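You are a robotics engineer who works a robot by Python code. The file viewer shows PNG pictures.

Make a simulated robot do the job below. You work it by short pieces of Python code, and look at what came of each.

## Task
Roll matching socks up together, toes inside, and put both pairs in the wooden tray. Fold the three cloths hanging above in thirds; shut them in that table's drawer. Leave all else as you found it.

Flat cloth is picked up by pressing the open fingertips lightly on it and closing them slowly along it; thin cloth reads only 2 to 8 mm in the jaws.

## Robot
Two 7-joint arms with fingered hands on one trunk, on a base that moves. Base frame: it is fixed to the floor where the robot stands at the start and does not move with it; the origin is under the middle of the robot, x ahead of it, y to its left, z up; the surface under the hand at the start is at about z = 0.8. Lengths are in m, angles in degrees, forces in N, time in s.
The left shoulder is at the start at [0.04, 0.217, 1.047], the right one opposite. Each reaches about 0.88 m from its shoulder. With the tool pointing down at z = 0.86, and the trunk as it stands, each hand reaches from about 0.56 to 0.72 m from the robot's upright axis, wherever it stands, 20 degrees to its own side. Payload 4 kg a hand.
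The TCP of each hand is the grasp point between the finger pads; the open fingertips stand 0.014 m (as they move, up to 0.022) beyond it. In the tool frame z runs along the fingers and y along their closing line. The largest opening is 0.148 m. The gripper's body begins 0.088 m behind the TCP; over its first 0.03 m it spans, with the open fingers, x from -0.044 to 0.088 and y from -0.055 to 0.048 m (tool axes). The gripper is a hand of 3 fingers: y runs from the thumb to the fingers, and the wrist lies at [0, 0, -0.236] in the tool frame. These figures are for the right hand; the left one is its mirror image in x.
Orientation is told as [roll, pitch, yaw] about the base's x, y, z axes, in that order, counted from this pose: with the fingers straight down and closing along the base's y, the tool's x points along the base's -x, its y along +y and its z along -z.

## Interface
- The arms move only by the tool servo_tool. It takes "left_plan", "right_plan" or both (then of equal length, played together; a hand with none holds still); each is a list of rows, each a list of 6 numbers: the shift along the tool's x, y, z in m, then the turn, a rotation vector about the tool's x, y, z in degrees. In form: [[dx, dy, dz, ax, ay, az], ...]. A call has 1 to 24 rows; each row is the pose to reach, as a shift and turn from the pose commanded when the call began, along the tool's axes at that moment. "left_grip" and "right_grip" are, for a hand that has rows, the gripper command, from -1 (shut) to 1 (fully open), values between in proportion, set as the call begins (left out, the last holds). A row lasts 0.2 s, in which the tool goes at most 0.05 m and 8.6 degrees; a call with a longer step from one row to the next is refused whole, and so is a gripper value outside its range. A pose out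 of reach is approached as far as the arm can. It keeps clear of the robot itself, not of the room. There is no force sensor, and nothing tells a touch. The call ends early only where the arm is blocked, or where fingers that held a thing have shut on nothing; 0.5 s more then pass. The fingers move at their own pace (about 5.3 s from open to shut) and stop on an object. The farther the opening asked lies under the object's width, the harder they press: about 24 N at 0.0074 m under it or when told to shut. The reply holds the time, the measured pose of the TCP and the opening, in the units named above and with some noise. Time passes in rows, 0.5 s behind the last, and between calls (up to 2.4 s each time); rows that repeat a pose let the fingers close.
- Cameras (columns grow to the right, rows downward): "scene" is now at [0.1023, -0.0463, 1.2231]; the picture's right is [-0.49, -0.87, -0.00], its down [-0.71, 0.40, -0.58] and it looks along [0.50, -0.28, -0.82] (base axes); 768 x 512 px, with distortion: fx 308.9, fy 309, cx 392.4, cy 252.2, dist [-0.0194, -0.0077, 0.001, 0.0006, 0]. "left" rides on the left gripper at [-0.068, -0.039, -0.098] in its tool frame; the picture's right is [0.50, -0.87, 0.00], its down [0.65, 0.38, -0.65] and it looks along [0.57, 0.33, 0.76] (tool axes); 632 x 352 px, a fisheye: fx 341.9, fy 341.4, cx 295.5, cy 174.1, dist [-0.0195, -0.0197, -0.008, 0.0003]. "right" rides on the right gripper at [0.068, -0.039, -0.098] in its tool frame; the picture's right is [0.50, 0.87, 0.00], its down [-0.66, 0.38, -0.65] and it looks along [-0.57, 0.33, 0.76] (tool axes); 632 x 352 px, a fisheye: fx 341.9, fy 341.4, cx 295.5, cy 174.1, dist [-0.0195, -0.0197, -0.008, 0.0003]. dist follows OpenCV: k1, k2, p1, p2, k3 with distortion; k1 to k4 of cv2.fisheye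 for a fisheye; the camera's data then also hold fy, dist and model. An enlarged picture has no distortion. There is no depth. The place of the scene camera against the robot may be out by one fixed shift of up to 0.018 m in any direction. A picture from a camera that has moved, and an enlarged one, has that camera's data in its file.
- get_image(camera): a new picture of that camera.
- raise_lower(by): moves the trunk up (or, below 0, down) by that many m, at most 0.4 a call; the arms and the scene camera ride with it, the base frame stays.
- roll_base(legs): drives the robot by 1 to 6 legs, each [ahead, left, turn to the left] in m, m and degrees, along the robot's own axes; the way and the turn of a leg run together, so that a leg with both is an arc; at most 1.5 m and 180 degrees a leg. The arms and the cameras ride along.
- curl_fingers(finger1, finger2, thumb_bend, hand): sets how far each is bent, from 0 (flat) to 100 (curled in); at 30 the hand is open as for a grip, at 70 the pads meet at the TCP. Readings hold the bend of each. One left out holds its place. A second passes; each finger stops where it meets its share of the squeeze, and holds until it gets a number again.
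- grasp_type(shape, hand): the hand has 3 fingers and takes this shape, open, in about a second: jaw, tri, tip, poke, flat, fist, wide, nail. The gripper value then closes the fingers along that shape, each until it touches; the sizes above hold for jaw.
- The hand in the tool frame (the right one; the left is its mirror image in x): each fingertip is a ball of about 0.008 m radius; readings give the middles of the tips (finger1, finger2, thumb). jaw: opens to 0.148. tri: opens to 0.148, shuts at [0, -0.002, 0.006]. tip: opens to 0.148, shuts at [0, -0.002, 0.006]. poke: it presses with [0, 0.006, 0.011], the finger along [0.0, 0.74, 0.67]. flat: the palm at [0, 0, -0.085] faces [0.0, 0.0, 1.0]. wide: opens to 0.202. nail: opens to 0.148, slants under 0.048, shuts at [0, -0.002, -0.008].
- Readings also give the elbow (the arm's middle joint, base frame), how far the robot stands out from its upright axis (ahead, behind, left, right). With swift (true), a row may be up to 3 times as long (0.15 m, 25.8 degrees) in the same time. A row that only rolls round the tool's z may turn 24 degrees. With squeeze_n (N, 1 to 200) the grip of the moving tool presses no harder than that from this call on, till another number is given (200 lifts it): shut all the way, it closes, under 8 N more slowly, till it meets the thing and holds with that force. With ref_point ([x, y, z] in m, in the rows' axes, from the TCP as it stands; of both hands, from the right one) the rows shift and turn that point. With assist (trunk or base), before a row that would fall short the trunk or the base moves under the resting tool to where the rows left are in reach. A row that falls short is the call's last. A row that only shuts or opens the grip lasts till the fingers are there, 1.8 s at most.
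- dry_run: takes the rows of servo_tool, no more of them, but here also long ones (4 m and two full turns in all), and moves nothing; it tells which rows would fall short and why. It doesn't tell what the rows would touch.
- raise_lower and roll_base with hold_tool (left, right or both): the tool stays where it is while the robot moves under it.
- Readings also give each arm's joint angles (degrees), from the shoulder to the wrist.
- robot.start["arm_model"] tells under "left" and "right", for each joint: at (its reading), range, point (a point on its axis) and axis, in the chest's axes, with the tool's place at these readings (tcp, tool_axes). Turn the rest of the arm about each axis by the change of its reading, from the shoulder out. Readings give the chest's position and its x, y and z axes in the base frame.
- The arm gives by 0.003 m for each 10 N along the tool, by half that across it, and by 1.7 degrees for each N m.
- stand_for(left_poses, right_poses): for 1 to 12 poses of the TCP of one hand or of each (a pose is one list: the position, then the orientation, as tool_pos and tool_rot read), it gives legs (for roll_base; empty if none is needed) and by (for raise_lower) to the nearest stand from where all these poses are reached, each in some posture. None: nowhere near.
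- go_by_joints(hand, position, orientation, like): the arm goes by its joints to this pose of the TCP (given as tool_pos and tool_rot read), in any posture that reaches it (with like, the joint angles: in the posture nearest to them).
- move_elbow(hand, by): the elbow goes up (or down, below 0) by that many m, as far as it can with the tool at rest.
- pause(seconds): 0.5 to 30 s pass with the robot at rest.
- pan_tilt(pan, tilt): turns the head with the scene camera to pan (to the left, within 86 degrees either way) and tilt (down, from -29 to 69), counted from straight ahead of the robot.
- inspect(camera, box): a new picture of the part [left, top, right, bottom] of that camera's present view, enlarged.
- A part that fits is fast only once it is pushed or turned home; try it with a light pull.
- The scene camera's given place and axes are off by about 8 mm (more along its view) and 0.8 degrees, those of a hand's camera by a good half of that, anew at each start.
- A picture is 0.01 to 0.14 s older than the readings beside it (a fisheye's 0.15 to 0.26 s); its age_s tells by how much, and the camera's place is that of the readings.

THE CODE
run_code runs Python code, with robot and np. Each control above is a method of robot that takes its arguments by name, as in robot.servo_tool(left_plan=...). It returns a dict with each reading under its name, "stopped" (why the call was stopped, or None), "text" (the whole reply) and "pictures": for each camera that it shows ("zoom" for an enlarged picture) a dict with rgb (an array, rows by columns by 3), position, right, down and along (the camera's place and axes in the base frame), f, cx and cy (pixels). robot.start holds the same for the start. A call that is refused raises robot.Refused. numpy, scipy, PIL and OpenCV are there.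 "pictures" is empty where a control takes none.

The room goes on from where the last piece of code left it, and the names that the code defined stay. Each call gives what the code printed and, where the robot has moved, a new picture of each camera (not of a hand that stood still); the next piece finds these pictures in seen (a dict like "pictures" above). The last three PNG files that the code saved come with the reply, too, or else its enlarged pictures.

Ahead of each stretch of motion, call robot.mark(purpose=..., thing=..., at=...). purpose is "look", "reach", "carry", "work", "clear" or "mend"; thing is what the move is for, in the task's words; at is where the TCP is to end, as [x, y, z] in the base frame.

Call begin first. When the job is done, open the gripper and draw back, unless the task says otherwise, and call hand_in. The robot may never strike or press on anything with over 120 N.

Request:
begin()

```text
The code runs in /workdir/runs/start0.
time_s: 0.0
left_tool_pos: [0.4437, -0.0841, 0.9002]
left_tool_rot: [0.0, 0.2, -0.1]
left_finger_gap: 0.1478
left_shape: jaw
left_bend: [30.0, 30.0, 30.0]
left_fingertips: [[-0.0706, 0.0407, 0.0055], [0.0706, 0.0401, 0.0061], [0.0008, -0.081, 0.0062]]
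left_joint angles: [106.0, 1.1, -94.2, 88.1, -106.8, 104.8, -37.1]
left_elbow: [0.392, 0.194, 1.146]
right_tool_pos: [0.3321, -0.4006, 0.831]
right_tool_rot: [-0.2, 0.2, -0.1]
right_finger_gap: 0.1478
right_shape: jaw
right_bend: [30.0, 30.0, 30.0]
right_fingertips: [[0.0712, 0.0405, 0.0063], [-0.0713, 0.0411, 0.0058], [0.0002, -0.0828, 0.0064]]
right_joint angles: [-19.2, 120.3, 2.0, 128.7, -96.5, 68.2, 112.4]
right_elbow: [0.129, -0.531, 1.212]
trunk travel left (down, up): [-0.216, 0.289]
robot x, y, heading: [-0.0018, 0.0006, -0.1]
stands out: [0.54, 0.28, 0.28, 0.62]
chest position: [0.004, -0.0023, 1.046]
chest axes: [[1.0, -0.0001, -0.0038], [0.0001, 1.0, 0.0022], [0.0038, -0.0022, 1.0]]
head pan, tilt: [-29.3, 54.6]
at 0 s; pictures: scene, right, left
```

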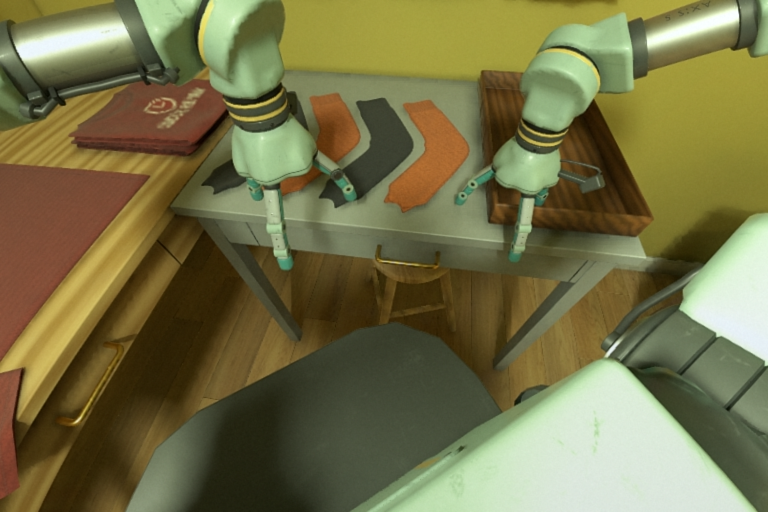

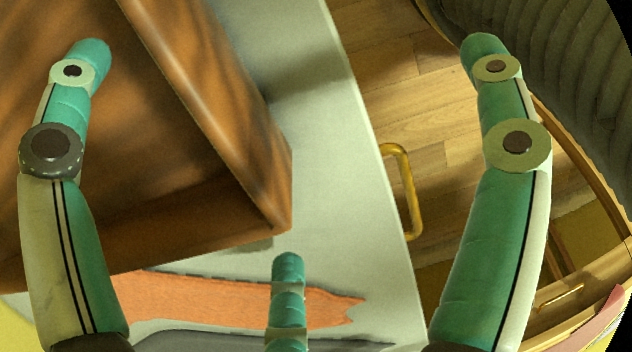

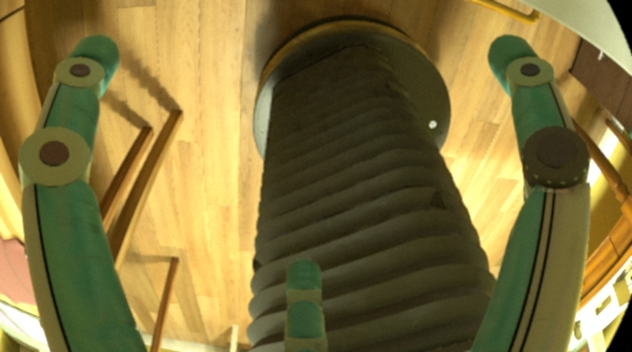

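```python
import json
s=robot.start
for k,v in s.items():
    if k not in('pictures','text'): print(k, v)
for c,p in s['pictures'].items():
    print(c,{k:(v if k!='rgb' else v.shape) for k,v in p.items()})
print([m for m in dir(robot) if not m.startswith('_')])
r=robot.inspect(camera='scene',box=[160,40,480,253])
print({k:(v if k!='rgb' else v.shape) for k,v in r['pictures']['zoom'].items()})
r=robot.inspect(camera='scene',box=[0,0,384,256])
r=robot.inspect(camera='scene',box=[0,256,384,512])
```

```text
stopped None
time_s 0.0
left_tool_pos [0.4437, -0.0841, 0.9002]
left_tool_rot [0.0, 0.2, -0.1]
left_finger_gap 0.1478
left_shape jaw
left_bend [30.0, 30.0, 30.0]
left_fingertips [[-0.0706, 0.0407, 0.0055], [0.0706, 0.0401, 0.0061], [0.0008, -0.081, 0.0062]]
left_joint angles [106.0, 1.1, -94.2, 88.1, -106.8, 104.8, -37.1]
left_elbow [0.392, 0.194, 1.146]
right_tool_pos [0.3321, -0.4006, 0.831]
right_tool_rot [-0.2, 0.2, -0.1]
right_finger_gap 0.1478
right_shape jaw
right_bend [30.0, 30.0, 30.0]
right_fingertips [[0.0712, 0.0405, 0.0063], [-0.0713, 0.0411, 0.0058], [0.0002, -0.0828, 0.0064]]
right_joint angles [-19.2, 120.3, 2.0, 128.7, -96.5, 68.2, 112.4]
right_elbow [0.129, -0.531, 1.212]
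trunk travel left (down, up) [-0.216, 0.289]
robot x, y, heading [-0.0018, 0.0006, -0.1]
stands out [0.54, 0.28, 0.28, 0.62]
chest position [0.004, -0.0023, 1.046]
chest axes [[1.0, -0.0001, -0.0038], [0.0001, 1.0, 0.0022], [0.0038, -0.0022, 1.0]]
head pan, tilt [-29.3, 54.6]
arm_model {'left': {'at': [106.05, 1.11, -94.19, 88.15, -106.77, 104.79, -37.12], 'range': [[-66.0, 170.0], [-23.0, 147.0], [-147.0, 147.0], [2.0, 144.0], [-164.0, 164.0], [-164.0, 164.0], [-172.0, 172.0]], 'point': [[0.036, 0.1487, 0.0006], [0.036, 0.2189, 0.0005], [0.1412, 0.2211, 0.0312], [0.3877, 0.1962, 0.1009], [0.4228, 0.1093, 0.1046], [0.436, -0.0789, 0.0945], [0.4362, -0.0792, 0.0395]], 'axis': [[0.0, -1.0, 0.0022], [-0.2801, 0.0021, 0.96], [-0.9598, -0.02, -0.28], [0.278, 0.071, -0.958], [-0.0701, 0.9961, 0.0535], [0.6898, 0.5238, 0.4998], [-0.0033, 0.0051, 1.0]], 'slides': [False, False, False, False, False, False, False], 'tcp': [0.4368, -0.0801, -0.1412], 'tool_axes': [[-1.0, 0.0018, -0.0033], [0.0018, 1.0, -0.0051], [0.0033, -0.0051, -1.0]]}, 'right': {'at': [-19.18, 120.28, 2.04, 128.75, -96.47, 68.22, 112.45], 'range': [[-66.0, 170.0], [-23.0, 147.0], [-147.0, 147.0], [2.0, 144.0], [-164.0, 164.0], [-164.0, 164.0], [-172.0, 172.0]], 'point': [[0.036, -0.1441, 0.0013], [0.036, -0.2142, 0.0014], [0.054, -0.3087, 0.0539], [0.1246, -0.5287, 0.1674], [0.2035, -0.4994, 0.1259], [0.3248, -0.3949, 0.0258], [0.325, -0.3954, -0.0292]], 'axis': [[0.0, -1.0, 0.0022], [-0.9457, 0.0007, 0.325], [0.1638, -0.8625, 0.4788], [0.2469, 0.5057, 0.8266], [0.6424, 0.5533, -0.5303], [-0.3271, 0.7969, -0.5079], [0.004, -0.0081, -1.0]], 'slides': [False, False, False, False, False, False, False], 'tcp': [0.3257, -0.3968, -0.2099], 'tool_axes': [[-1.0, 0.0019, -0.004], [0.002, 1.0, -0.0081], [0.004, -0.0081, -1.0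]]}}
scene {'position': array([ 0.1023, -0.0463,  1.2231]), 'right': array([-4.897e-01, -8.719e-01, -1.000e-04]), 'down': array([-0.7132,  0.4006, -0.5753]), 'along': array([ 0.5016, -0.2816, -0.818 ]), 'f': 308.9, 'cx': 392.4, 'cy': 252.2, 'fy': 309.0, 'dist': array([-0.0194, -0.0077,  0.001 ,  0.0006,  0.    ]), 'model': 'radial', 'age_s': 0.104, 'rgb': (512, 768, 3)}
right {'position': array([ 0.2643, -0.44  ,  0.9294]), 'right': array([-0.4979,  0.8673, -0.0016]), 'down': array([0.6592, 0.3796, 0.6491]), 'along': array([ 0.5636,  0.3221, -0.7607]), 'f': 341.9, 'cx': 295.5, 'cy': 174.1, 'fy': 341.4, 'dist': array([-0.0195, -0.0197, -0.008 ,  0.0003]), 'model': 'fisheye', 'age_s': 0.221, 'rgb': (352, 632, 3)}
left {'position': array([ 0.5123, -0.1225,  0.9973]), 'right': array([-0.502 , -0.8649,  0.0037]), 'down': array([-0.651 ,  0.3808,  0.6567]), 'along': array([-0.5694,  0.3272, -0.7542]), 'f': 341.9, 'cx': 295.5, 'cy': 174.1, 'fy': 341.4, 'dist': array([-0.0195, -0.0197, -0.008 ,  0.0003]), 'model': 'fisheye', 'age_s': 0.201, 'rgb': (352, 632, 3)}
['Refused', 'start']
{'position': array([ 0.1023, -0.0463,  1.2231]), 'right': array([-4.897e-01, -8.719e-01, -1.000e-04]), 'down': array([-0.7132,  0.4006, -0.5753]), 'along': array([ 0.5016, -0.2816, -0.818 ]), 'f': 716.8, 'cx': 560.1, 'cy': 510.1, 'age_s': 0.104, 'rgb': (512, 768, 3)}
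at 0 s; pictures: 002_zoom.png, 003_zoom.png, 004_zoom.png
```

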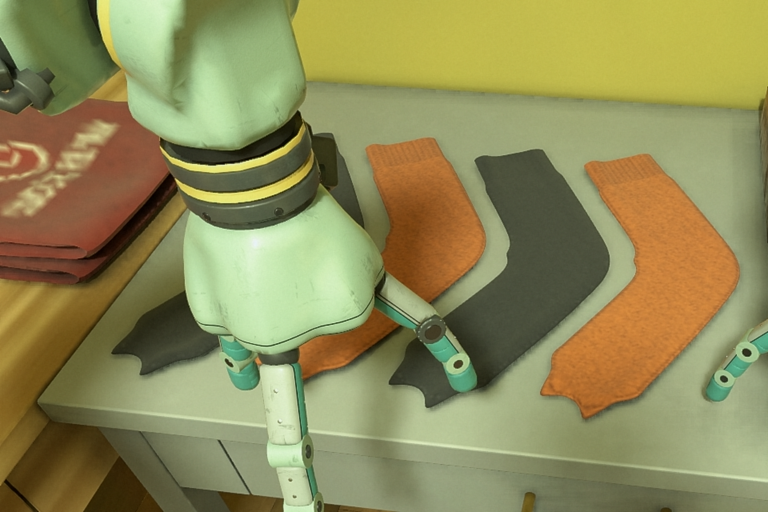

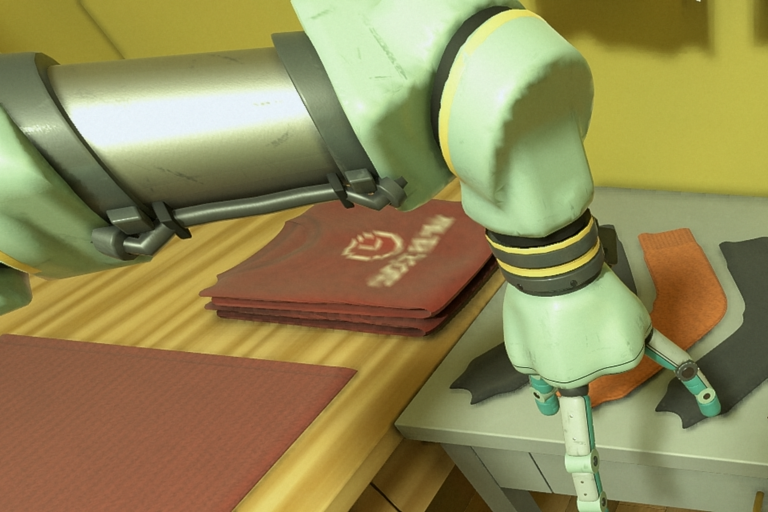

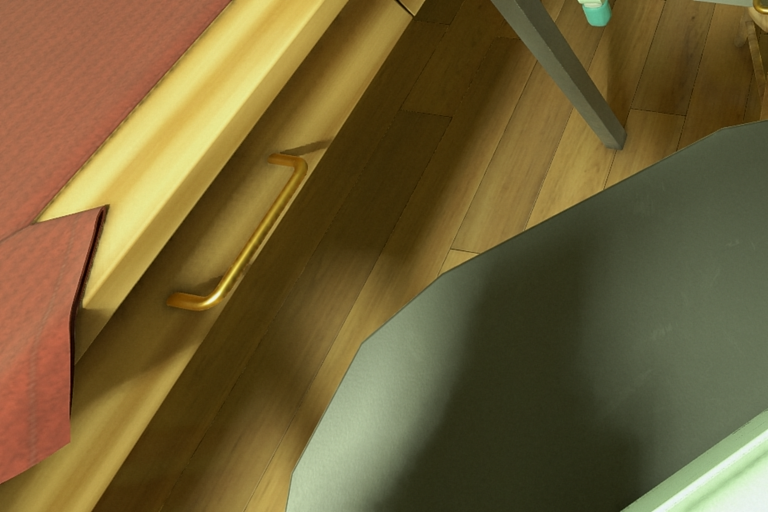

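```python
from PIL import Image
import cv2
S0=robot.start['pictures']['scene']
robot.mark(purpose='look',thing='the three cloths hanging above',at=[0.3321,-0.4006,0.831])
r=robot.pan_tilt(pan=-35,tilt=15)
print(r['text'])
```

```text
time_s: 1.5
left_tool_pos: [0.4437, -0.0838, 0.9007]
left_tool_rot: [0.0, 0.3, -0.1]
left_finger_gap: 0.1478
left_shape: jaw
left_bend: [30.0, 30.0, 30.0]
left_fingertips: [[-0.0706, 0.0407, 0.0055], [0.0706, 0.0401, 0.0061], [0.0008, -0.081, 0.0062]]
left_joint angles: [106.1, 1.1, -94.2, 88.1, -106.7, 104.9, -37.3]
left_elbow: [0.392, 0.194, 1.146]
right_tool_pos: [0.3318, -0.4007, 0.8307]
right_tool_rot: [-0.1, 0.3, -0.1]
right_finger_gap: 0.1478
right_shape: jaw
right_bend: [30.0, 30.0, 30.0]
right_fingertips: [[0.0712, 0.0405, 0.0063], [-0.0713, 0.0411, 0.0058], [0.0002, -0.0828, 0.0064]]
right_joint angles: [-19.1, 120.2, 2.0, 128.7, -96.4, 68.2, 112.3]
right_elbow: [0.129, -0.532, 1.211]
trunk travel left (down, up): [-0.216, 0.289]
robot x, y, heading: [-0.0018, 0.0006, -0.1]
stands out: [0.54, 0.28, 0.28, 0.62]
chest position: [0.004, -0.0023, 1.046]
chest axes: [[1.0, -0.0001, -0.0039], [0.0001, 1.0, 0.0022], [0.0039, -0.0022, 1.0]]
head pan, tilt: [-34.9, 15.0]
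at 1 s; pictures: scene
```

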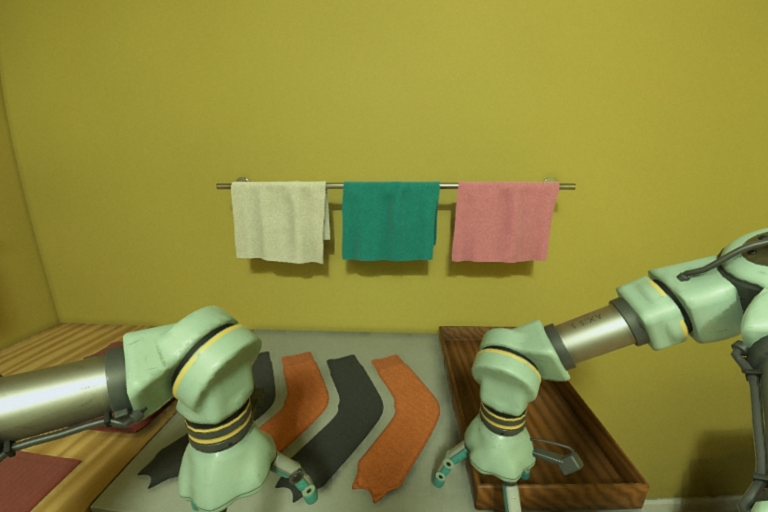

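```python
S1=r['pictures']['scene']
print({k:(v if k!='rgb' else v.shape) for k,v in S1.items()})
Z1=robot.inspect(camera='scene',box=[200,150,400,283])['pictures']['zoom']
Z2=robot.inspect(camera='scene',box=[400,150,600,283])['pictures']['zoom']
Z3=robot.inspect(camera='scene',box=[230,310,530,510])['pictures']['zoom']
for z in (Z1,Z2,Z3): print({k:(v if k!='rgb' else v.shape) for k,v in z.items()})
```

```text
Traceback (most recent call last):
  File "code3", line 1, in <module>
    S1=r['pictures']['scene']
       ~~~~~~~~~~~~~^^^^^^^^^
KeyError: 'scene'
at 1 s; pictures: none, as the robot has not moved
```

```python
print(seen.keys(), r.keys())
S1=robot.get_image(camera='scene')['pictures']['scene']
print({k:(v if k!='rgb' else v.shape) for k,v in S1.items()})
Z1=robot.inspect(camera='scene',box=[200,150,400,283])['pictures']['zoom']
Z2=robot.inspect(camera='scene',box=[400,150,600,283])['pictures']['zoom']
Z3=robot.inspect(camera='scene',box=[230,310,530,510])['pictures']['zoom']
for z in (Z1,Z2,Z3): print({k:(v if k!='rgb' else v.shape) for k,v in z.items()})
```

```text
dict_keys(['scene', 'right', 'left']) dict_keys(['stopped', 'text', 'time_s', 'left_tool_pos', 'left_tool_rot', 'left_finger_gap', 'left_shape', 'left_bend', 'left_fingertips', 'left_joint angles', 'left_elbow', 'right_tool_pos', 'right_tool_rot', 'right_finger_gap', 'right_shape', 'right_bend', 'right_fingertips', 'right_joint angles', 'right_elbow', 'trunk travel left (down, up)', 'robot x, y, heading', 'stands out', 'chest position', 'chest axes', 'head pan, tilt', 'pictures'])
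{'position': array([ 0.1241, -0.072 ,  1.2985]), 'right': array([-5.727e-01, -8.197e-01,  4.000e-04]), 'down': array([-0.2163,  0.1506, -0.9646]), 'along': array([ 0.7907, -0.5526, -0.2636]), 'f': 308.9, 'cx': 392.4, 'cy': 252.2, 'fy': 309.0, 'dist': array([-0.0194, -0.0077,  0.001 ,  0.0006,  0.    ]), 'model': 'radial', 'age_s': 0.096, 'rgb': (512, 768, 3)}
{'position': array([ 0.1241, -0.072 ,  1.2985]), 'right': array([-5.727e-01, -8.197e-01,  4.000e-04]), 'down': array([-0.2163,  0.1506, -0.9646]), 'along': array([ 0.7907, -0.5526, -0.2636]), 'f': 1170.2, 'cx': 739.2, 'cy': 393.7, 'age_s': 0.096, 'rgb': (512, 768, 3)}
{'position': array([ 0.1241, -0.072 ,  1.2985]), 'right': array([-5.727e-01, -8.197e-01,  4.000e-04]), 'down': array([-0.2163,  0.1506, -0.9646]), 'along': array([ 0.7907, -0.5526, -0.2636]), 'f': 1169.7, 'cx': -28.7, 'cy': 393.8, 'age_s': 0.096, 'rgb': (512, 768, 3)}
{'position': array([ 0.1241, -0.072 ,  1.2985]), 'right': array([-5.727e-01, -8.197e-01,  4.000e-04]), 'down': array([-0.2163,  0.1506, -0.9646]), 'along': array([ 0.7907, -0.5526, -0.2636]), 'f': 765.0, 'cx': 416.6, 'cy': -143.2, 'age_s': 0.096, 'rgb': (512, 768, 3)}
at 1 s; pictures: 008_zoom.png, 009_zoom.png, 010_zoom.png
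```

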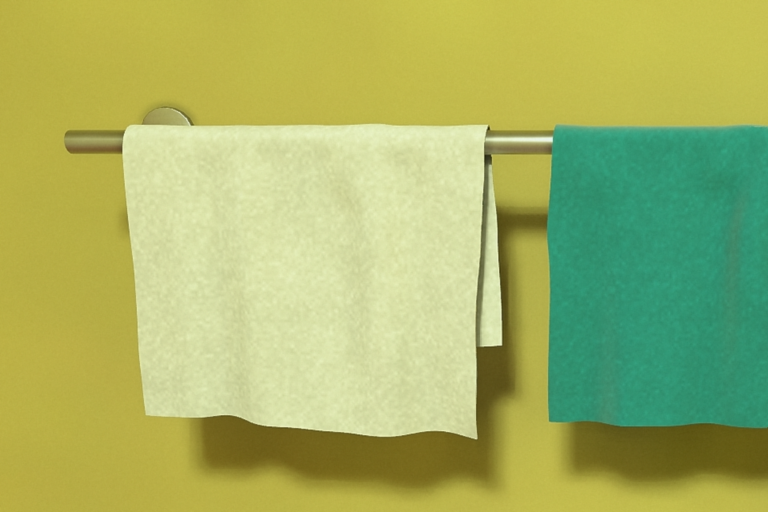

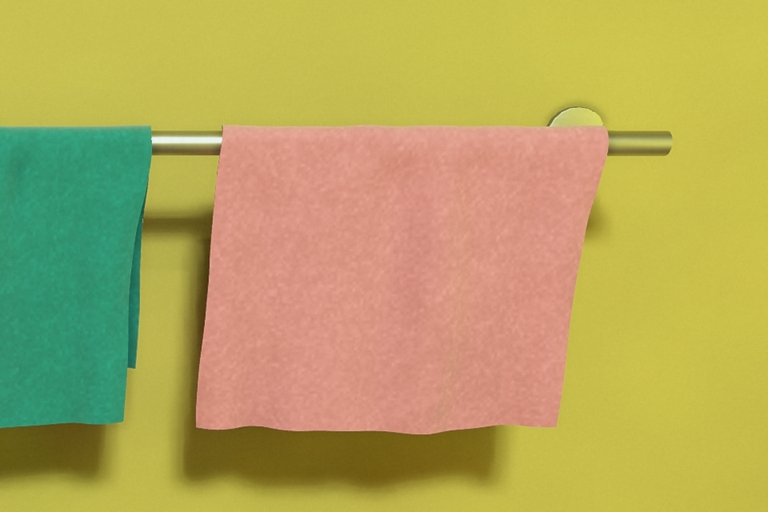

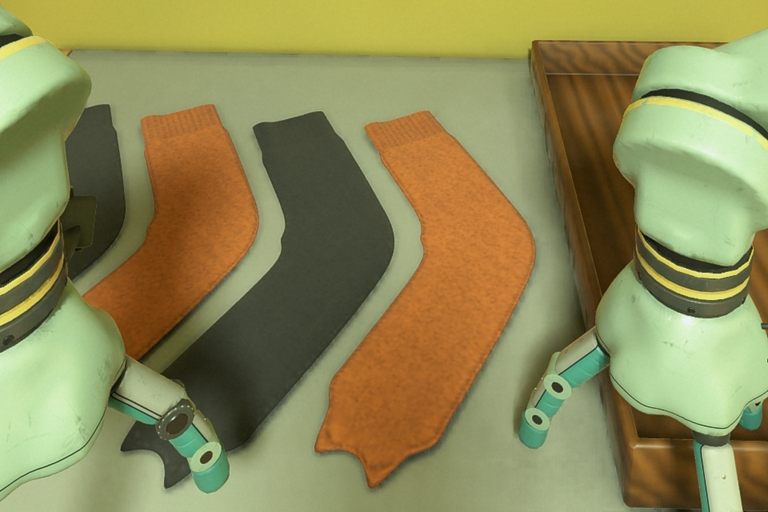

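```python
from scipy.spatial.transform import Rotation as Rot
np.set_printoptions(precision=4,suppress=True,linewidth=150)
def ray(p,u,v):
    f=p['f'];fy=p.get('fy',f)
    K=np.array([[f,0,p['cx']],[0,fy,p['cy']],[0,0,1.]])
    pt=np.array([[[u,v]]],float)
    m=p.get('model')
    if m=='fisheye': x,y=cv2.fisheye.undistortPoints(pt,K,np.array(p['dist'],float))[0,0]
    elif m=='radial': x,y=cv2.undistortPoints(pt,K,np.array(p['dist'],float))[0,0]
    else: x,y=(u-p['cx'])/f,(v-p['cy'])/fy
    d=x*np.array(p['right'])+y*np.array(p['down'])+np.array(p['along'])
    return np.array(p['position']),d/np.linalg.norm(d)
def onz(p,u,v,z):
    o,d=ray(p,u,v);return o+d*(z-o[2])/d[2]
def onplane(p,u,v,p0,n):
    o,d=ray(p,u,v);return o+d*np.dot(np.array(p0)-o,n)/np.dot(d,n)
def tri(*obs):
    A=np.zeros((3,3));b=np.zeros(3);rs=[]
    for p,u,v in obs:
        o,d=ray(p,u,v);M=np.eye(3)-np.outer(d,d);A+=M;b+=M@o;rs.append((o,M))
    x=np.linalg.solve(A,b)
    return x,[round(float(np.linalg.norm(M@(x-o))),4) for o,M in rs]
def proj(p,P):
    P=np.atleast_2d(np.array(P,float))-np.array(p['position'])
    c=np.stack([P@np.array(p['right']),P@np.array(p['down']),P@np.array(p['along'])],1)
    f=p['f'];fy=p.get('fy',f);m=p.get('model')
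    if m=='fisheye':
        r=np.hypot(c[:,0],c[:,1]);th=np.arctan2(r,c[:,2]);k=p['dist']
        td=th*(1+k[0]*th**2+k[1]*th**4+k[2]*th**6+k[3]*th**8)
        x=c[:,0]/np.maximum(r,1e-9)*td;y=c[:,1]/np.maximum(r,1e-9)*td
    else:
        x=c[:,0]/c[:,2];y=c[:,1]/c[:,2]
        if m=='radial':
            k1,k2,p1,p2,k3=p['dist'];r2=x*x+y*y;g=1+k1*r2+k2*r2**2+k3*r2**3
            x,y=x*g+2*p1*x*y+p2*(r2+2*x*x),y*g+p1*(r2+2*y*y)+2*p2*x*y
    return np.stack([x*f+p['cx'],y*fy+p['cy']],1)
R0=robot.start['pictures']['right']
ZR=robot.inspect(camera='right',box=[200,180,460,352])['pictures']['zoom']
print({k:(v if k!='rgb' else v.shape) for k,v in ZR.items()})
print(tri((S0,385,202),(Z3,315,452),(R0,363,298)))
print(tri((S0,404,212),(Z3,372,488),(R0,351,323)))
print(tri((S0,385,202),(Z3,315,452),(R0,351,323)))
print(tri((S0,404,212),(Z3,372,488),(R0,363,298)))
print(tri((S0,385,202),(Z3,315,452)))
print(tri((S0,404,212),(Z3,372,488)))
```

```text
{'position': array([ 0.2642, -0.4401,  0.9293]), 'right': array([-0.4979,  0.8673, -0.0002]), 'down': array([0.6599, 0.3789, 0.6489]), 'along': array([ 0.5628,  0.323 , -0.7609]), 'f': 688.7, 'cx': 221.0, 'cy': 87.4, 'age_s': 0.213, 'rgb': (632, 632, 3)}
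(array([ 0.484 , -0.2424,  0.7771]), [0.0053, 0.0024, 0.0038])
(array([ 0.4459, -0.263 ,  0.7973]), [0.0112, 0.0162, 0.0272])
(array([ 0.4857, -0.2433,  0.7881]), [0.0042, 0.0098, 0.0136])
(array([ 0.4455, -0.2624,  0.7862]), [0.0036, 0.0092, 0.0123])
(array([ 0.4526, -0.2266,  0.8207]), [0.001, 0.001])
(array([ 0.4145, -0.2441,  0.821 ]), [0.0008, 0.0008])
at 1 s; pictures: 011_zoom.png
```

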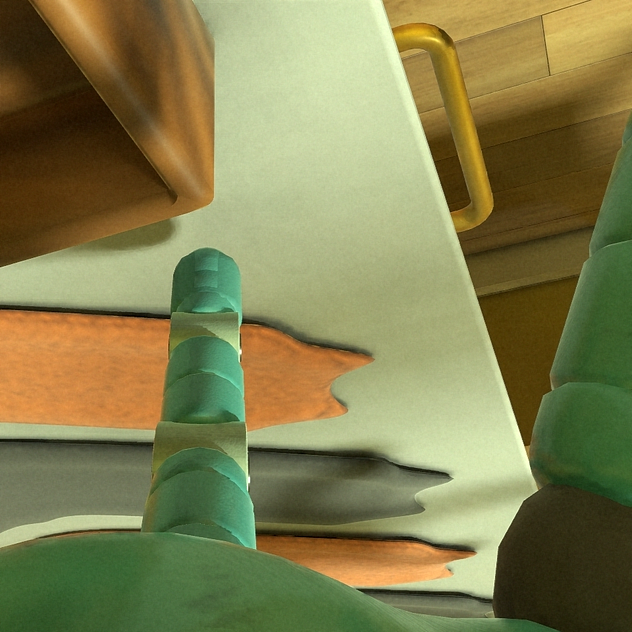

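```python
import datetime,os
print(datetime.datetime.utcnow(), os.listdir('.'))
RB=np.diag([-1.,1,-1])
def toolR(rpy): return Rot.from_euler('xyz',rpy,degrees=True).as_matrix()@RB
def rpyof(R): return Rot.from_matrix(R@RB).as_euler('xyz',degrees=True)
def tips(st,h):
    return np.array(st[h+'_tool_pos'])+np.array(st[h+'_fingertips'])@toolR(st[h+'_tool_rot']).T
for h in('left','right'):
    T=tips(s,h);print(h,T,proj(S0,T),proj(S1,T),proj(Z3,T),sep='\n')
for z in (0.77,0.79):
  print('z',z)
  for n,(u,v) in dict(FL=(171,206),FR=(646,256),backL=(286,70),backR=(480,80),toe=(404,212),cuff=(430,100),woodcorner=(171,206)).items():
    print(n,onz(S0,u,v,z))
im=Image.fromarray(S0['rgb']).resize((1536,1024),Image.BICUBIC);im.save('s0.png')
print(Image.open('002_zoom.png').info)
```

```text
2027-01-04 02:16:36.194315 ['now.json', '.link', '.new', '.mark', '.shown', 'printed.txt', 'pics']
left
[[ 0.5144 -0.0435  0.8945]
 [ 0.3731 -0.0439  0.8943]
 [ 0.4427 -0.1651  0.894 ]]
[[260.3761 185.1768]
 [289.7163 249.8953]
 [351.3166 186.3791]]
[[206.4369 485.9164]
 [224.5479 597.8331]
 [313.5335 480.6812]]
[[-56.5675 449.9246]
 [-24.0517 760.7493]
 [218.208  430.0327]]
right
[[ 0.2609 -0.36    0.8248]
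 [ 0.4035 -0.3596  0.8248]
 [ 0.3317 -0.4834  0.8249]]
[[514.6277 246.2088]
 [461.0367 191.5546]
 [538.8889 192.5273]]
[[513.0681 546.2809]
 [438.2911 466.3477]
 [521.2323 458.9659]]
[[723.8122 605.6734]
 [531.2046 392.1341]
 [739.7735 375.2823]]
z 0.77
FL [0.7018 0.1346 0.77  ]
FR [ 0.1488 -0.5979  0.77  ]
backL [ 1.1525 -0.2533  0.77  ]
backR [ 0.8022 -0.7403  0.77  ]
toe [ 0.4535 -0.2698  0.77  ]
cuff [ 0.7789 -0.5456  0.77  ]
woodcorner [0.7018 0.1346 0.77  ]
z 0.79
FL [0.6754 0.1267 0.79  ]
FR [ 0.1468 -0.5735  0.79  ]
backL [ 1.1061 -0.2442  0.79  ]
backR [ 0.7713 -0.7097  0.79  ]
toe [ 0.438  -0.2599  0.79  ]
cuff [ 0.7491 -0.5236  0.79  ]
woodcorner [0.6754 0.1267 0.79  ]
Traceback (most recent call last):
  File "code6", line 16, in <module>
    print(Image.open('002_zoom.png').info)
          ~~~~~~~~~~^^^^^^^^^^^^^^^^
FileNotFoundError: [Errno 2] No such file or directory: '002_zoom.png'
at 1 s; pictures: s0.png
```

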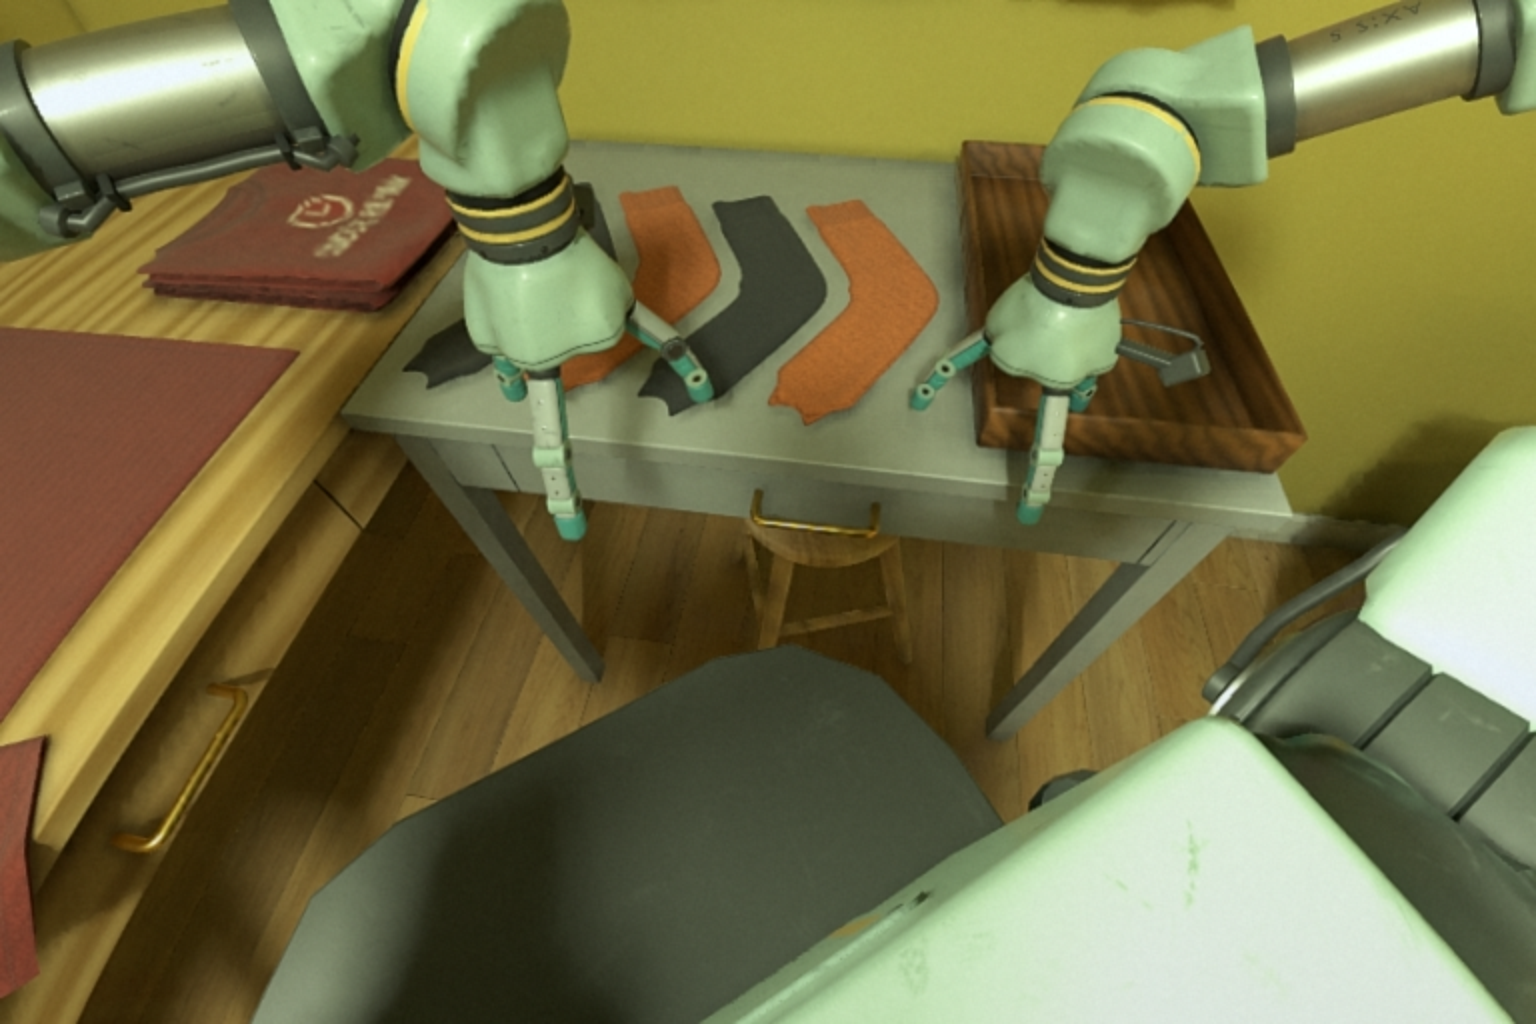

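```python
print(sorted(os.listdir('pics')))
for f in sorted(os.listdir('pics'))[:6]:
    print(f,Image.open('pics/'+f).info)
ZA=robot.inspect(camera='scene',box=[400,420,550,512])['pictures']['zoom']
ZB=robot.inspect(camera='scene',box=[180,420,330,512])['pictures']['zoom']
st1=r
for z in (ZA,ZB): print({k:(v if k!='rgb' else v.shape) for k,v in z.items()})
```

```text
['000_left.json', '000_left.png', '000_right.json', '000_right.png', '000_scene.json', '000_scene.png', '001_left.json', '001_left.png', '001_right.json', '001_right.png', '001_scene.json', '001_scene.png', '002_zoom.json', '002_zoom.png', '003_zoom.json', '003_zoom.png', '004_zoom.json', '004_zoom.png', '006_left.json', '006_left.png', '006_right.json', '006_right.png', '006_scene.json', '006_scene.png', '007_scene.json', '007_scene.png', '008_zoom.json', '008_zoom.png', '009_zoom.json', '009_zoom.png', '010_zoom.json', '010_zoom.png', '011_zoom.json', '011_zoom.png']
Traceback (most recent call last):
  File "code7", line 3, in <module>
    print(f,Image.open('pics/'+f).info)
            ~~~~~~~~~~^^^^^^^^^^^
PIL.UnidentifiedImageError: cannot identify image file 'pics/000_left.json'
at 1 s; pictures: none, as the robot has not moved
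```

```python
def loadpic(name):
    d=json.load(open('pics/'+name+'.json'));d['rgb']=np.array(Image.open('pics/'+name+'.png').convert('RGB'));return d
Z0=loadpic('002_zoom');print({k:v for k,v in Z0.items() if k!='rgb'})
ZA=robot.inspect(camera='scene',box=[400,420,550,512])['pictures']['zoom']
ZB=robot.inspect(camera='scene',box=[180,420,330,512])['pictures']['zoom']
st1=r
for z in (ZA,ZB): print({k:(v if k!='rgb' else v.shape) for k,v in z.items()})
def crops(p,pts,half=20,k=8,name='c.png',marks=None):
    ims=[]
    for (u,v) in pts:
        u=int(u);v=int(v)
        im=Image.fromarray(p['rgb']).crop((u-half,v-half,u+half,v+half)).resize((2*half*k,2*half*k),Image.BICUBIC)
        ims.append(np.array(im))
    n=len(ims);c=min(n,3)
    while len(ims)%c: ims.append(ims[0]*0)
    Image.fromarray(np.vstack([np.hstack(ims[i:i+c]) for i in range(0,len(ims),c)])).save(name)
crops(S0,[(256,193),(285,262),(350,194),(514,255),(460,200),(540,200)])
Image.fromarray(ZA['rgb']).save('za.png');Image.fromarray(ZB['rgb']).save('zb.png')
```

```text
{'position': [0.1023, -0.0463, 1.2231], 'right': [-0.4897, -0.8719, -0.0001], 'down': [-0.7132, 0.4006, -0.5753], 'along': [0.5016, -0.2816, -0.818], 'f': 716.8, 'cx': 560.1, 'cy': 510.1, 'age_s': 0.104}
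{'position': array([ 0.1241, -0.072 ,  1.2985]), 'right': array([-0.5727, -0.8197,  0.0004]), 'down': array([-0.2163,  0.1506, -0.9646]), 'along': array([ 0.7907, -0.5526, -0.2636]), 'f': 1541.1, 'cx': -37.9, 'cy': -828.7, 'age_s': 0.096, 'rgb': (512, 768, 3)}
{'position': array([ 0.1241, -0.072 ,  1.2985]), 'right': array([-0.5727, -0.8197,  0.0004]), 'down': array([-0.2163,  0.1506, -0.9646]), 'along': array([ 0.7907, -0.5526, -0.2636]), 'f': 1503.7, 'cx': 1074.0, 'cy': -809.8, 'age_s': 0.096, 'rgb': (512, 768, 3)}
at 1 s; pictures: c.png, za.png, zb.png
```

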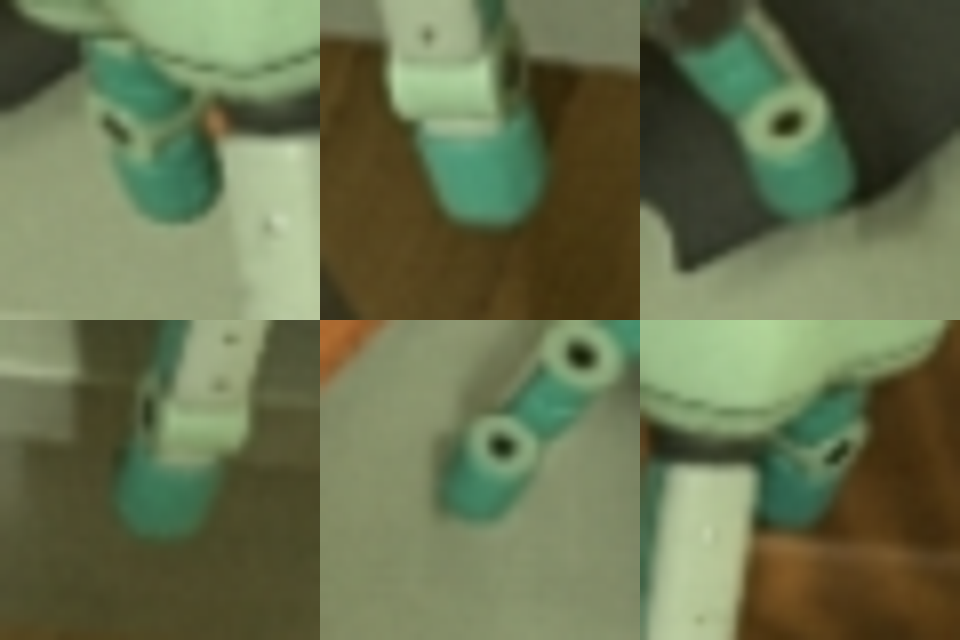

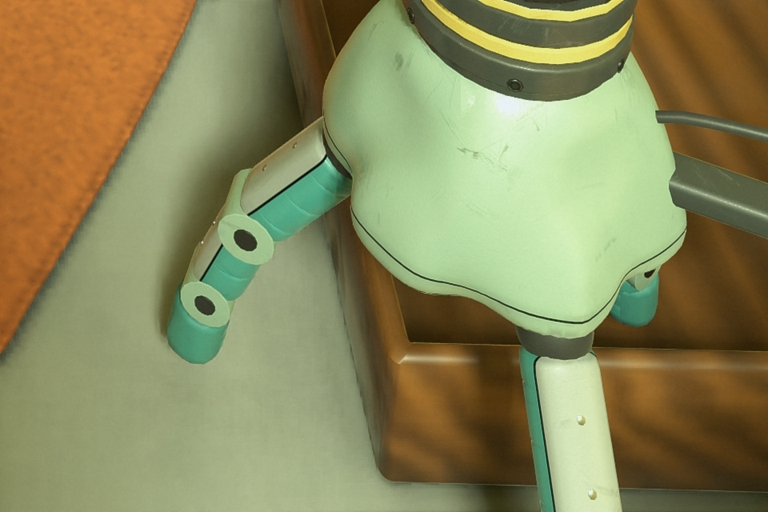

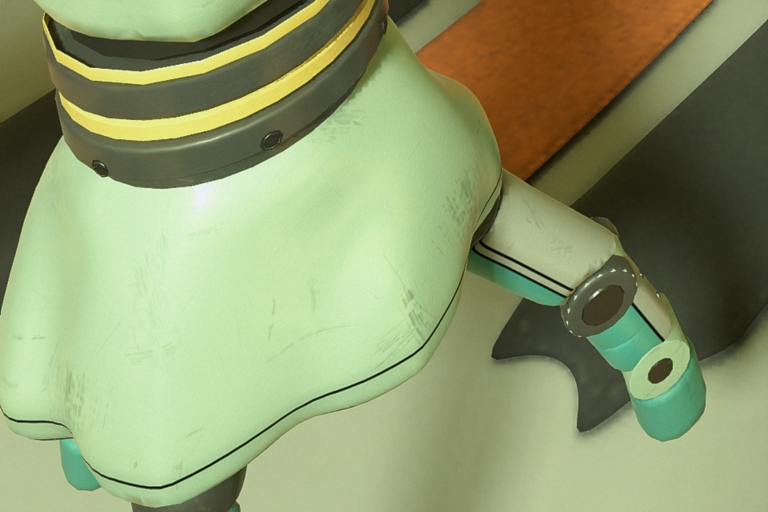

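```python
from scipy.optimize import least_squares
TL=tips(s,'left');TR=tips(s,'right');TL1=tips(st1,'left');TR1=tips(st1,'right')
CAL=[] # (pic, heading, P, u, v, sigma_px)
for P,(u,v) in zip(list(TL)+list(TR),[(256.7,195),(285.4,263.4),(350.1,195.6),(513.9,257),(459.3,200.5),(538.5,201.4)]): CAL.append((S0,0,P,u,v,1.0))
CAL+= [(ZA,0,TR1[1],195,336,4),(ZA,0,TR1[2],635,302,4),(ZB,0,TL1[2],667,408,4)]
def corr(p,x,hd=0):
    q=dict(p);C=np.stack([p['right'],p['down'],p['along']],1)
    q['position']=np.array(p['position'])+Rot.from_euler('z',hd,degrees=True).apply(x[:3])+C@x[6:9]
    C2=C@Rot.from_rotvec(x[3:6]).as_matrix()
    q['right'],q['down'],q['along']=C2.T
    return q
def res(x):
    o=[]
    for p,hd,P,u,v,sg in CAL: o+=list((proj(corr(p,x,hd),P)[0]-[u,v])/sg)
    return np.r_[o,x[:3]/0.01,x[3:6]/np.radians(0.6),x[6:9]/0.006]
fit=least_squares(res,np.zeros(9));XS=fit.x;print(XS[:3],np.degrees(XS[3:6]),XS[6:],res(XS))
c0=corr(S0,XS);c3=corr(Z3,XS);cz0=corr(Z0,XS)
print(tri((cz0,585,418),(c3,372,488),(ZR,373,356)))
print(tri((cz0,541,393),(c3,315,452),(ZR,347,411)))
print(tri((cz0,427,407),(c3,166,488),(ZR,452,477)))
print(tri((cz0,389,382),(c3,121,449),(ZR,424,510)))
print(tri((cz0,585,418),(c3,372,488)))
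print(tri((cz0,585,164),(c3,364,126)))
print(tri((cz0,474,158),(c3,253,126)))
print('handle',tri((c0,378,262),(ZR,484,216)),tri((c0,437,266),(ZR,438,37)))
```

```text
[ 0.0042 -0.0066  0.0045] [ 0.7328 -0.2194  0.1278] [ 0.0008 -0.0024  0.0055] [ 0.6509  0.8148  0.6222 -1.106  -1.1379  1.2076  0.6555 -0.447   0.8989  0.1703  0.4124 -0.0009  0.6706 -0.5708 -0.7068 -1.117  -1.3006  1.0144
  0.4164 -0.6627  0.4535  1.2214 -0.3656  0.213   0.1403 -0.407   0.9106]
(array([ 0.4503, -0.2676,  0.7975]), [0.0006, 0.0006, 0.0011])
(array([ 0.4915, -0.2491,  0.7979]), [0.0014, 0.0005, 0.0011])
(array([ 0.5247, -0.161 ,  0.7973]), [0.0008, 0.0006, 0.0014])
(array([ 0.5658, -0.144 ,  0.798 ]), [0.0014, 0.0006, 0.002])
(array([ 0.4502, -0.2675,  0.7985]), [0.0001, 0.0001])
(array([ 0.7723, -0.4559,  0.8072]), [0.0009, 0.0009])
(array([ 0.8394, -0.3538,  0.8098]), [0.0002, 0.0002])
handle (array([ 0.4281, -0.1981,  0.7149]), [0.0018, 0.0018]) (array([ 0.3576, -0.2923,  0.7194]), [0.0005, 0.0005])
at 1 s; pictures: none, as the robot has not moved
```

```python
c1=corr(S1,XS);cz1=corr(Z1,XS);cz2=corr(Z2,XS)
ZT=0.795
FL=onz(c0,170.5,206.5,ZT);FR=onz(c0,646,257,ZT);print(FL,FR,np.linalg.norm(FL-FR))
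e=(FL-FR)/np.linalg.norm(FL-FR);print('heading',np.degrees(np.arctan2(e[1],e[0]))-90)
e1=onz(ZR,383,0,ZT);e2=onz(ZR,533,484,ZT);e_=(e2-e1);print(e1,e2,np.degrees(np.arctan2(e_[1],e_[0]))-90)
b1=onz(c3,75,50,ZT);b2=onz(c3,528,58,ZT);e_=b1-b2;print(b1,b2,np.degrees(np.arctan2(e_[1],e_[0]))-90)
HD=-37.
def TF(P): return Rot.from_euler('z',-HD,degrees=True).apply(P)
def FT(P): return Rot.from_euler('z',HD,degrees=True).apply(P)
for n,P in dict(FL=FL,FR=FR,e1=e1,e2=e2,b1=b1,b2=b2,trayFLb=onz(c0,489,222,ZT),trayFRb=onz(c0,636,236,ZT),h1=[0.4281,-0.1981,0.7149],h2=[0.3576,-0.2923,0.7194],
  w1=onz(c0,150,238,ZT),w2=onz(c0,20,420,ZT),w3=onz(c0,232,130,ZT)).items(): print(n,TF(P))
print('tray top',[TF(onz(c0,u,v,0.84)) for u,v in[(493,204),(653,218),(481,70)]])
for d in (0.95,1.0):
  print(d)
  n=FT([1,0,0])
  for nm,p,u,v in [('railL',cz1,66,142),('railR',cz2,672,143),('w tl',cz1,124,126),('w tr',cz1,488,126),('w bl',cz1,146,415),('w br',cz1,478,438),('w back',cz1,502,345),('g tl',cz1,553,126),('g bl',cz1,549,421),('g tr',cz2,151,127),('g br',cz2,124,422),('g back',cz2,136,368),('p tl',cz2,223,126),('p tr',cz2,607,127),('p bl',cz2,197,428),('p br',cz2,557,427)]:
    print(nm,TF(onplane(p,u,v,n*d,n)))
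```

```text
[0.6934 0.1185 0.795 ] [ 0.1595 -0.5805  0.795 ] 0.8795751384458534
heading -37.37234747992552
[ 0.3218 -0.3638  0.795 ] [ 0.5129 -0.1162  0.795 ] -37.653178075774356
[ 1.1603 -0.2349  0.795 ] [ 0.7949 -0.7189  0.795 ] -37.05258554952698
FL [0.4824 0.5119 0.795 ]
FR [ 0.4767 -0.3676  0.795 ]
e1 [ 0.476  -0.0969  0.795 ]
e2 [0.4796 0.2159 0.795 ]
b1 [1.068  0.5107 0.795 ]
b2 [ 1.0675 -0.0958  0.795 ]
trayFLb [ 0.521  -0.1024  0.795 ]
trayFRb [ 0.523  -0.3653  0.795 ]
h1 [0.4611 0.0994 0.7149]
h2 [ 0.4615 -0.0182  0.7194]
w1 [0.4038 0.5059 0.795 ]
w2 [0.0987 0.512  0.795 ]
w3 [0.7446 0.5049 0.795 ]
tray top [array([ 0.5222, -0.0983,  0.84  ]), array([ 0.5263, -0.3674,  0.84  ]), array([ 1.0353, -0.0962,  0.84  ])]
0.95
railL [0.95   0.5027 1.271 ]
railR [ 0.95   -0.411   1.2695]
w tl [0.95   0.461  1.2815]
w tr [0.95   0.2128 1.2811]
w bl [0.95   0.4728 1.0786]
w br [0.95   0.2324 1.0635]
w back [0.95   0.2114 1.1316]
g tl [0.95   0.1691 1.281 ]
g bl [0.95   0.1807 1.0766]
g tr [ 0.95   -0.0736  1.2801]
g br [ 0.95   -0.062   1.0779]
g back [ 0.95   -0.0691  1.117 ]
p tl [ 0.95   -0.1207  1.2807]
p tr [ 0.95   -0.3682  1.2797]
p bl [ 0.95   -0.1131  1.074 ]
p br [ 0.95   -0.3609  1.0769]
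1.0
railL [1.     0.5335 1.2689]
railR [ 1.     -0.4378  1.2673]
w tl [1.     0.4892 1.2801]
w tr [1.     0.2253 1.2797]
w bl [1.     0.5017 1.0644]
w br [1.     0.2462 1.0484]
w back [1.     0.2239 1.1208]
g tl [1.     0.1788 1.2796]
g bl [1.     0.1912 1.0623]
g tr [ 1.     -0.0791  1.2786]
g br [ 1.     -0.0668  1.0637]
g back [ 1.     -0.0743  1.1052]
p tl [ 1.     -0.1292  1.2792]
p tr [ 1.     -0.3923  1.2781]
p bl [ 1.     -0.1211  1.0595]
p br [ 1.     -0.3845  1.0626]
at 1 s; pictures: none, as the robot has not moved
```

```python
AM=s['arm_model']
def fk(h,q,full=False):
    m=AM[h];R=np.eye(3);t=np.zeros(3);pts=[];axs=[]
    for i in range(7):
        a=np.array(m['axis'][i]);a=a/np.linalg.norm(a);p=np.array(m['point'][i])
        pts.append(R@p+t);axs.append(R@a)
        Ri=Rot.from_rotvec(a*np.radians(q[i]-m['at'][i])).as_matrix()
        t=R@(p-Ri@p)+t;R=R@Ri
    P=R@np.array(m['tcp'])+t;Rt=R@np.array(m['tool_axes']).T
    return (P,Rt,np.array(pts),np.array(axs)) if full else (P,Rt)
def ik(h,P,R,q0,chest,w=0.0,margin=4,iters=80):
    cp,cR=chest
    Pt=cR.T@(np.array(P)-cp);Rt=cR.T@R
    rg=np.array(AM[h]['range']);lo=rg[:,0]+margin;hi=rg[:,1]-margin;mid=rg.mean(1);half=(rg[:,1]-rg[:,0])/2
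    q=np.clip(np.array(q0,float),lo,hi)
    for it in range(iters):
        p,r_,pts,axs=fk(h,q,True)
        e=np.r_[Pt-p,0.3*Rot.from_matrix(Rt@r_.T).as_rotvec()]
        J=np.vstack([np.cross(axs,p-pts).T,0.3*axs.T])
        Jp=J.T@np.linalg.inv(J@J.T+1e-4*np.eye(6))
        dq=Jp@e
        if w and it<iters-15: dq+=(np.eye(7)-Jp@J)@(-w*((q-mid)/half)**5)
        dq=np.degrees(dq);dq*=min(1,10/max(1e-9,abs(dq).max()))
        q=np.clip(q+dq,lo,hi)
        if not w and np.linalg.norm(e)<2e-4: break
    p,r_,pts,axs=fk(h,q,True)
    return q,np.linalg.norm(Pt-p),np.degrees(Rot.from_matrix(Rt@r_.T).magnitude()),cR@pts[3]+cp
def chestof(st): return np.array(st['chest position']),np.array(st['chest axes']).T
def topview(p,z=0.797,u0=0.42,u1=1.10,v0=-0.42,v1=0.56,k=1000,name='top.png',grid=0.05,pts=()):
    W=int((v1-v0)*k);H=int((u1-u0)*k)
    vv,uu=np.meshgrid(v1-np.arange(W)/k,u1-np.arange(H)/k)
    P=FT(np.stack([uu.ravel(),vv.ravel(),np.full(W*H,z)],1))
    px=proj(p,P).astype(np.float32).reshape(H,W,2)
    im=cv2.remap(p['rgb'],px[...,0],px[...,1],cv2.INTER_CUBIC);raw=im.copy()
    if grid:
        ov=im.copy()
        for u in np.arange(np.ceil(u0/grid)*grid,u1,grid):
            y=int(round((u1-u)*k));cv2.line(ov,(0,y),(W,y),(255,255,255),1);cv2.putText(im,'%.2f'%u,(2,y-2),0,0.4,(0,0,255),1);cv2.putText(ov,'%.2f'%u,(2,y-2),0,0.4,(0,0,255),1)
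        for v in np.arange(np.ceil(v0/grid)*grid,v1,grid):
            x=int(round((v1-v)*k));cv2.line(ov,(x,0),(x,H),(255,255,255),1);cv2.putText(im,'%.2f'%v,(x+2,H-4),0,0.4,(0,0,255),1);cv2.putText(ov,'%.2f'%v,(x+2,H-4),0,0.4,(0,0,255),1)
        im=cv2.addWeighted(im,0.7,ov,0.3,0)
    for q in pts: cv2.circle(im,(int(round((v1-q[1])*k)),int(round((u1-q[0])*k))),3,(0,255,255),-1)
    if name: Image.fromarray(im).save(name)
    return raw
topview(c0,name='top0.png');topview(c3,name='top1.png',u0=0.45,u1=1.0,v0=-0.15,v1=0.5,k=1500)
print(chestof(s),ik('left',s['left_tool_pos'],toolR(s['left_tool_rot']),s['left_joint angles'],chestof(s)))
```

```text
(array([ 0.004 , -0.0023,  1.046 ]), array([[ 1.    ,  0.0001,  0.0038],
       [-0.0001,  1.    , -0.0022],
       [-0.0038,  0.0022,  1.    ]])) (array([ 105.7899,    0.5764,  -94.5657,   86.8747, -106.7721,  104.8014,  -37.9304]), np.float64(3.071237185225164e-07), np.float64(6.144841675150654e-05), array([0.3924, 0.1902, 1.144 ]))
at 1 s; pictures: top0.png, top1.png
```

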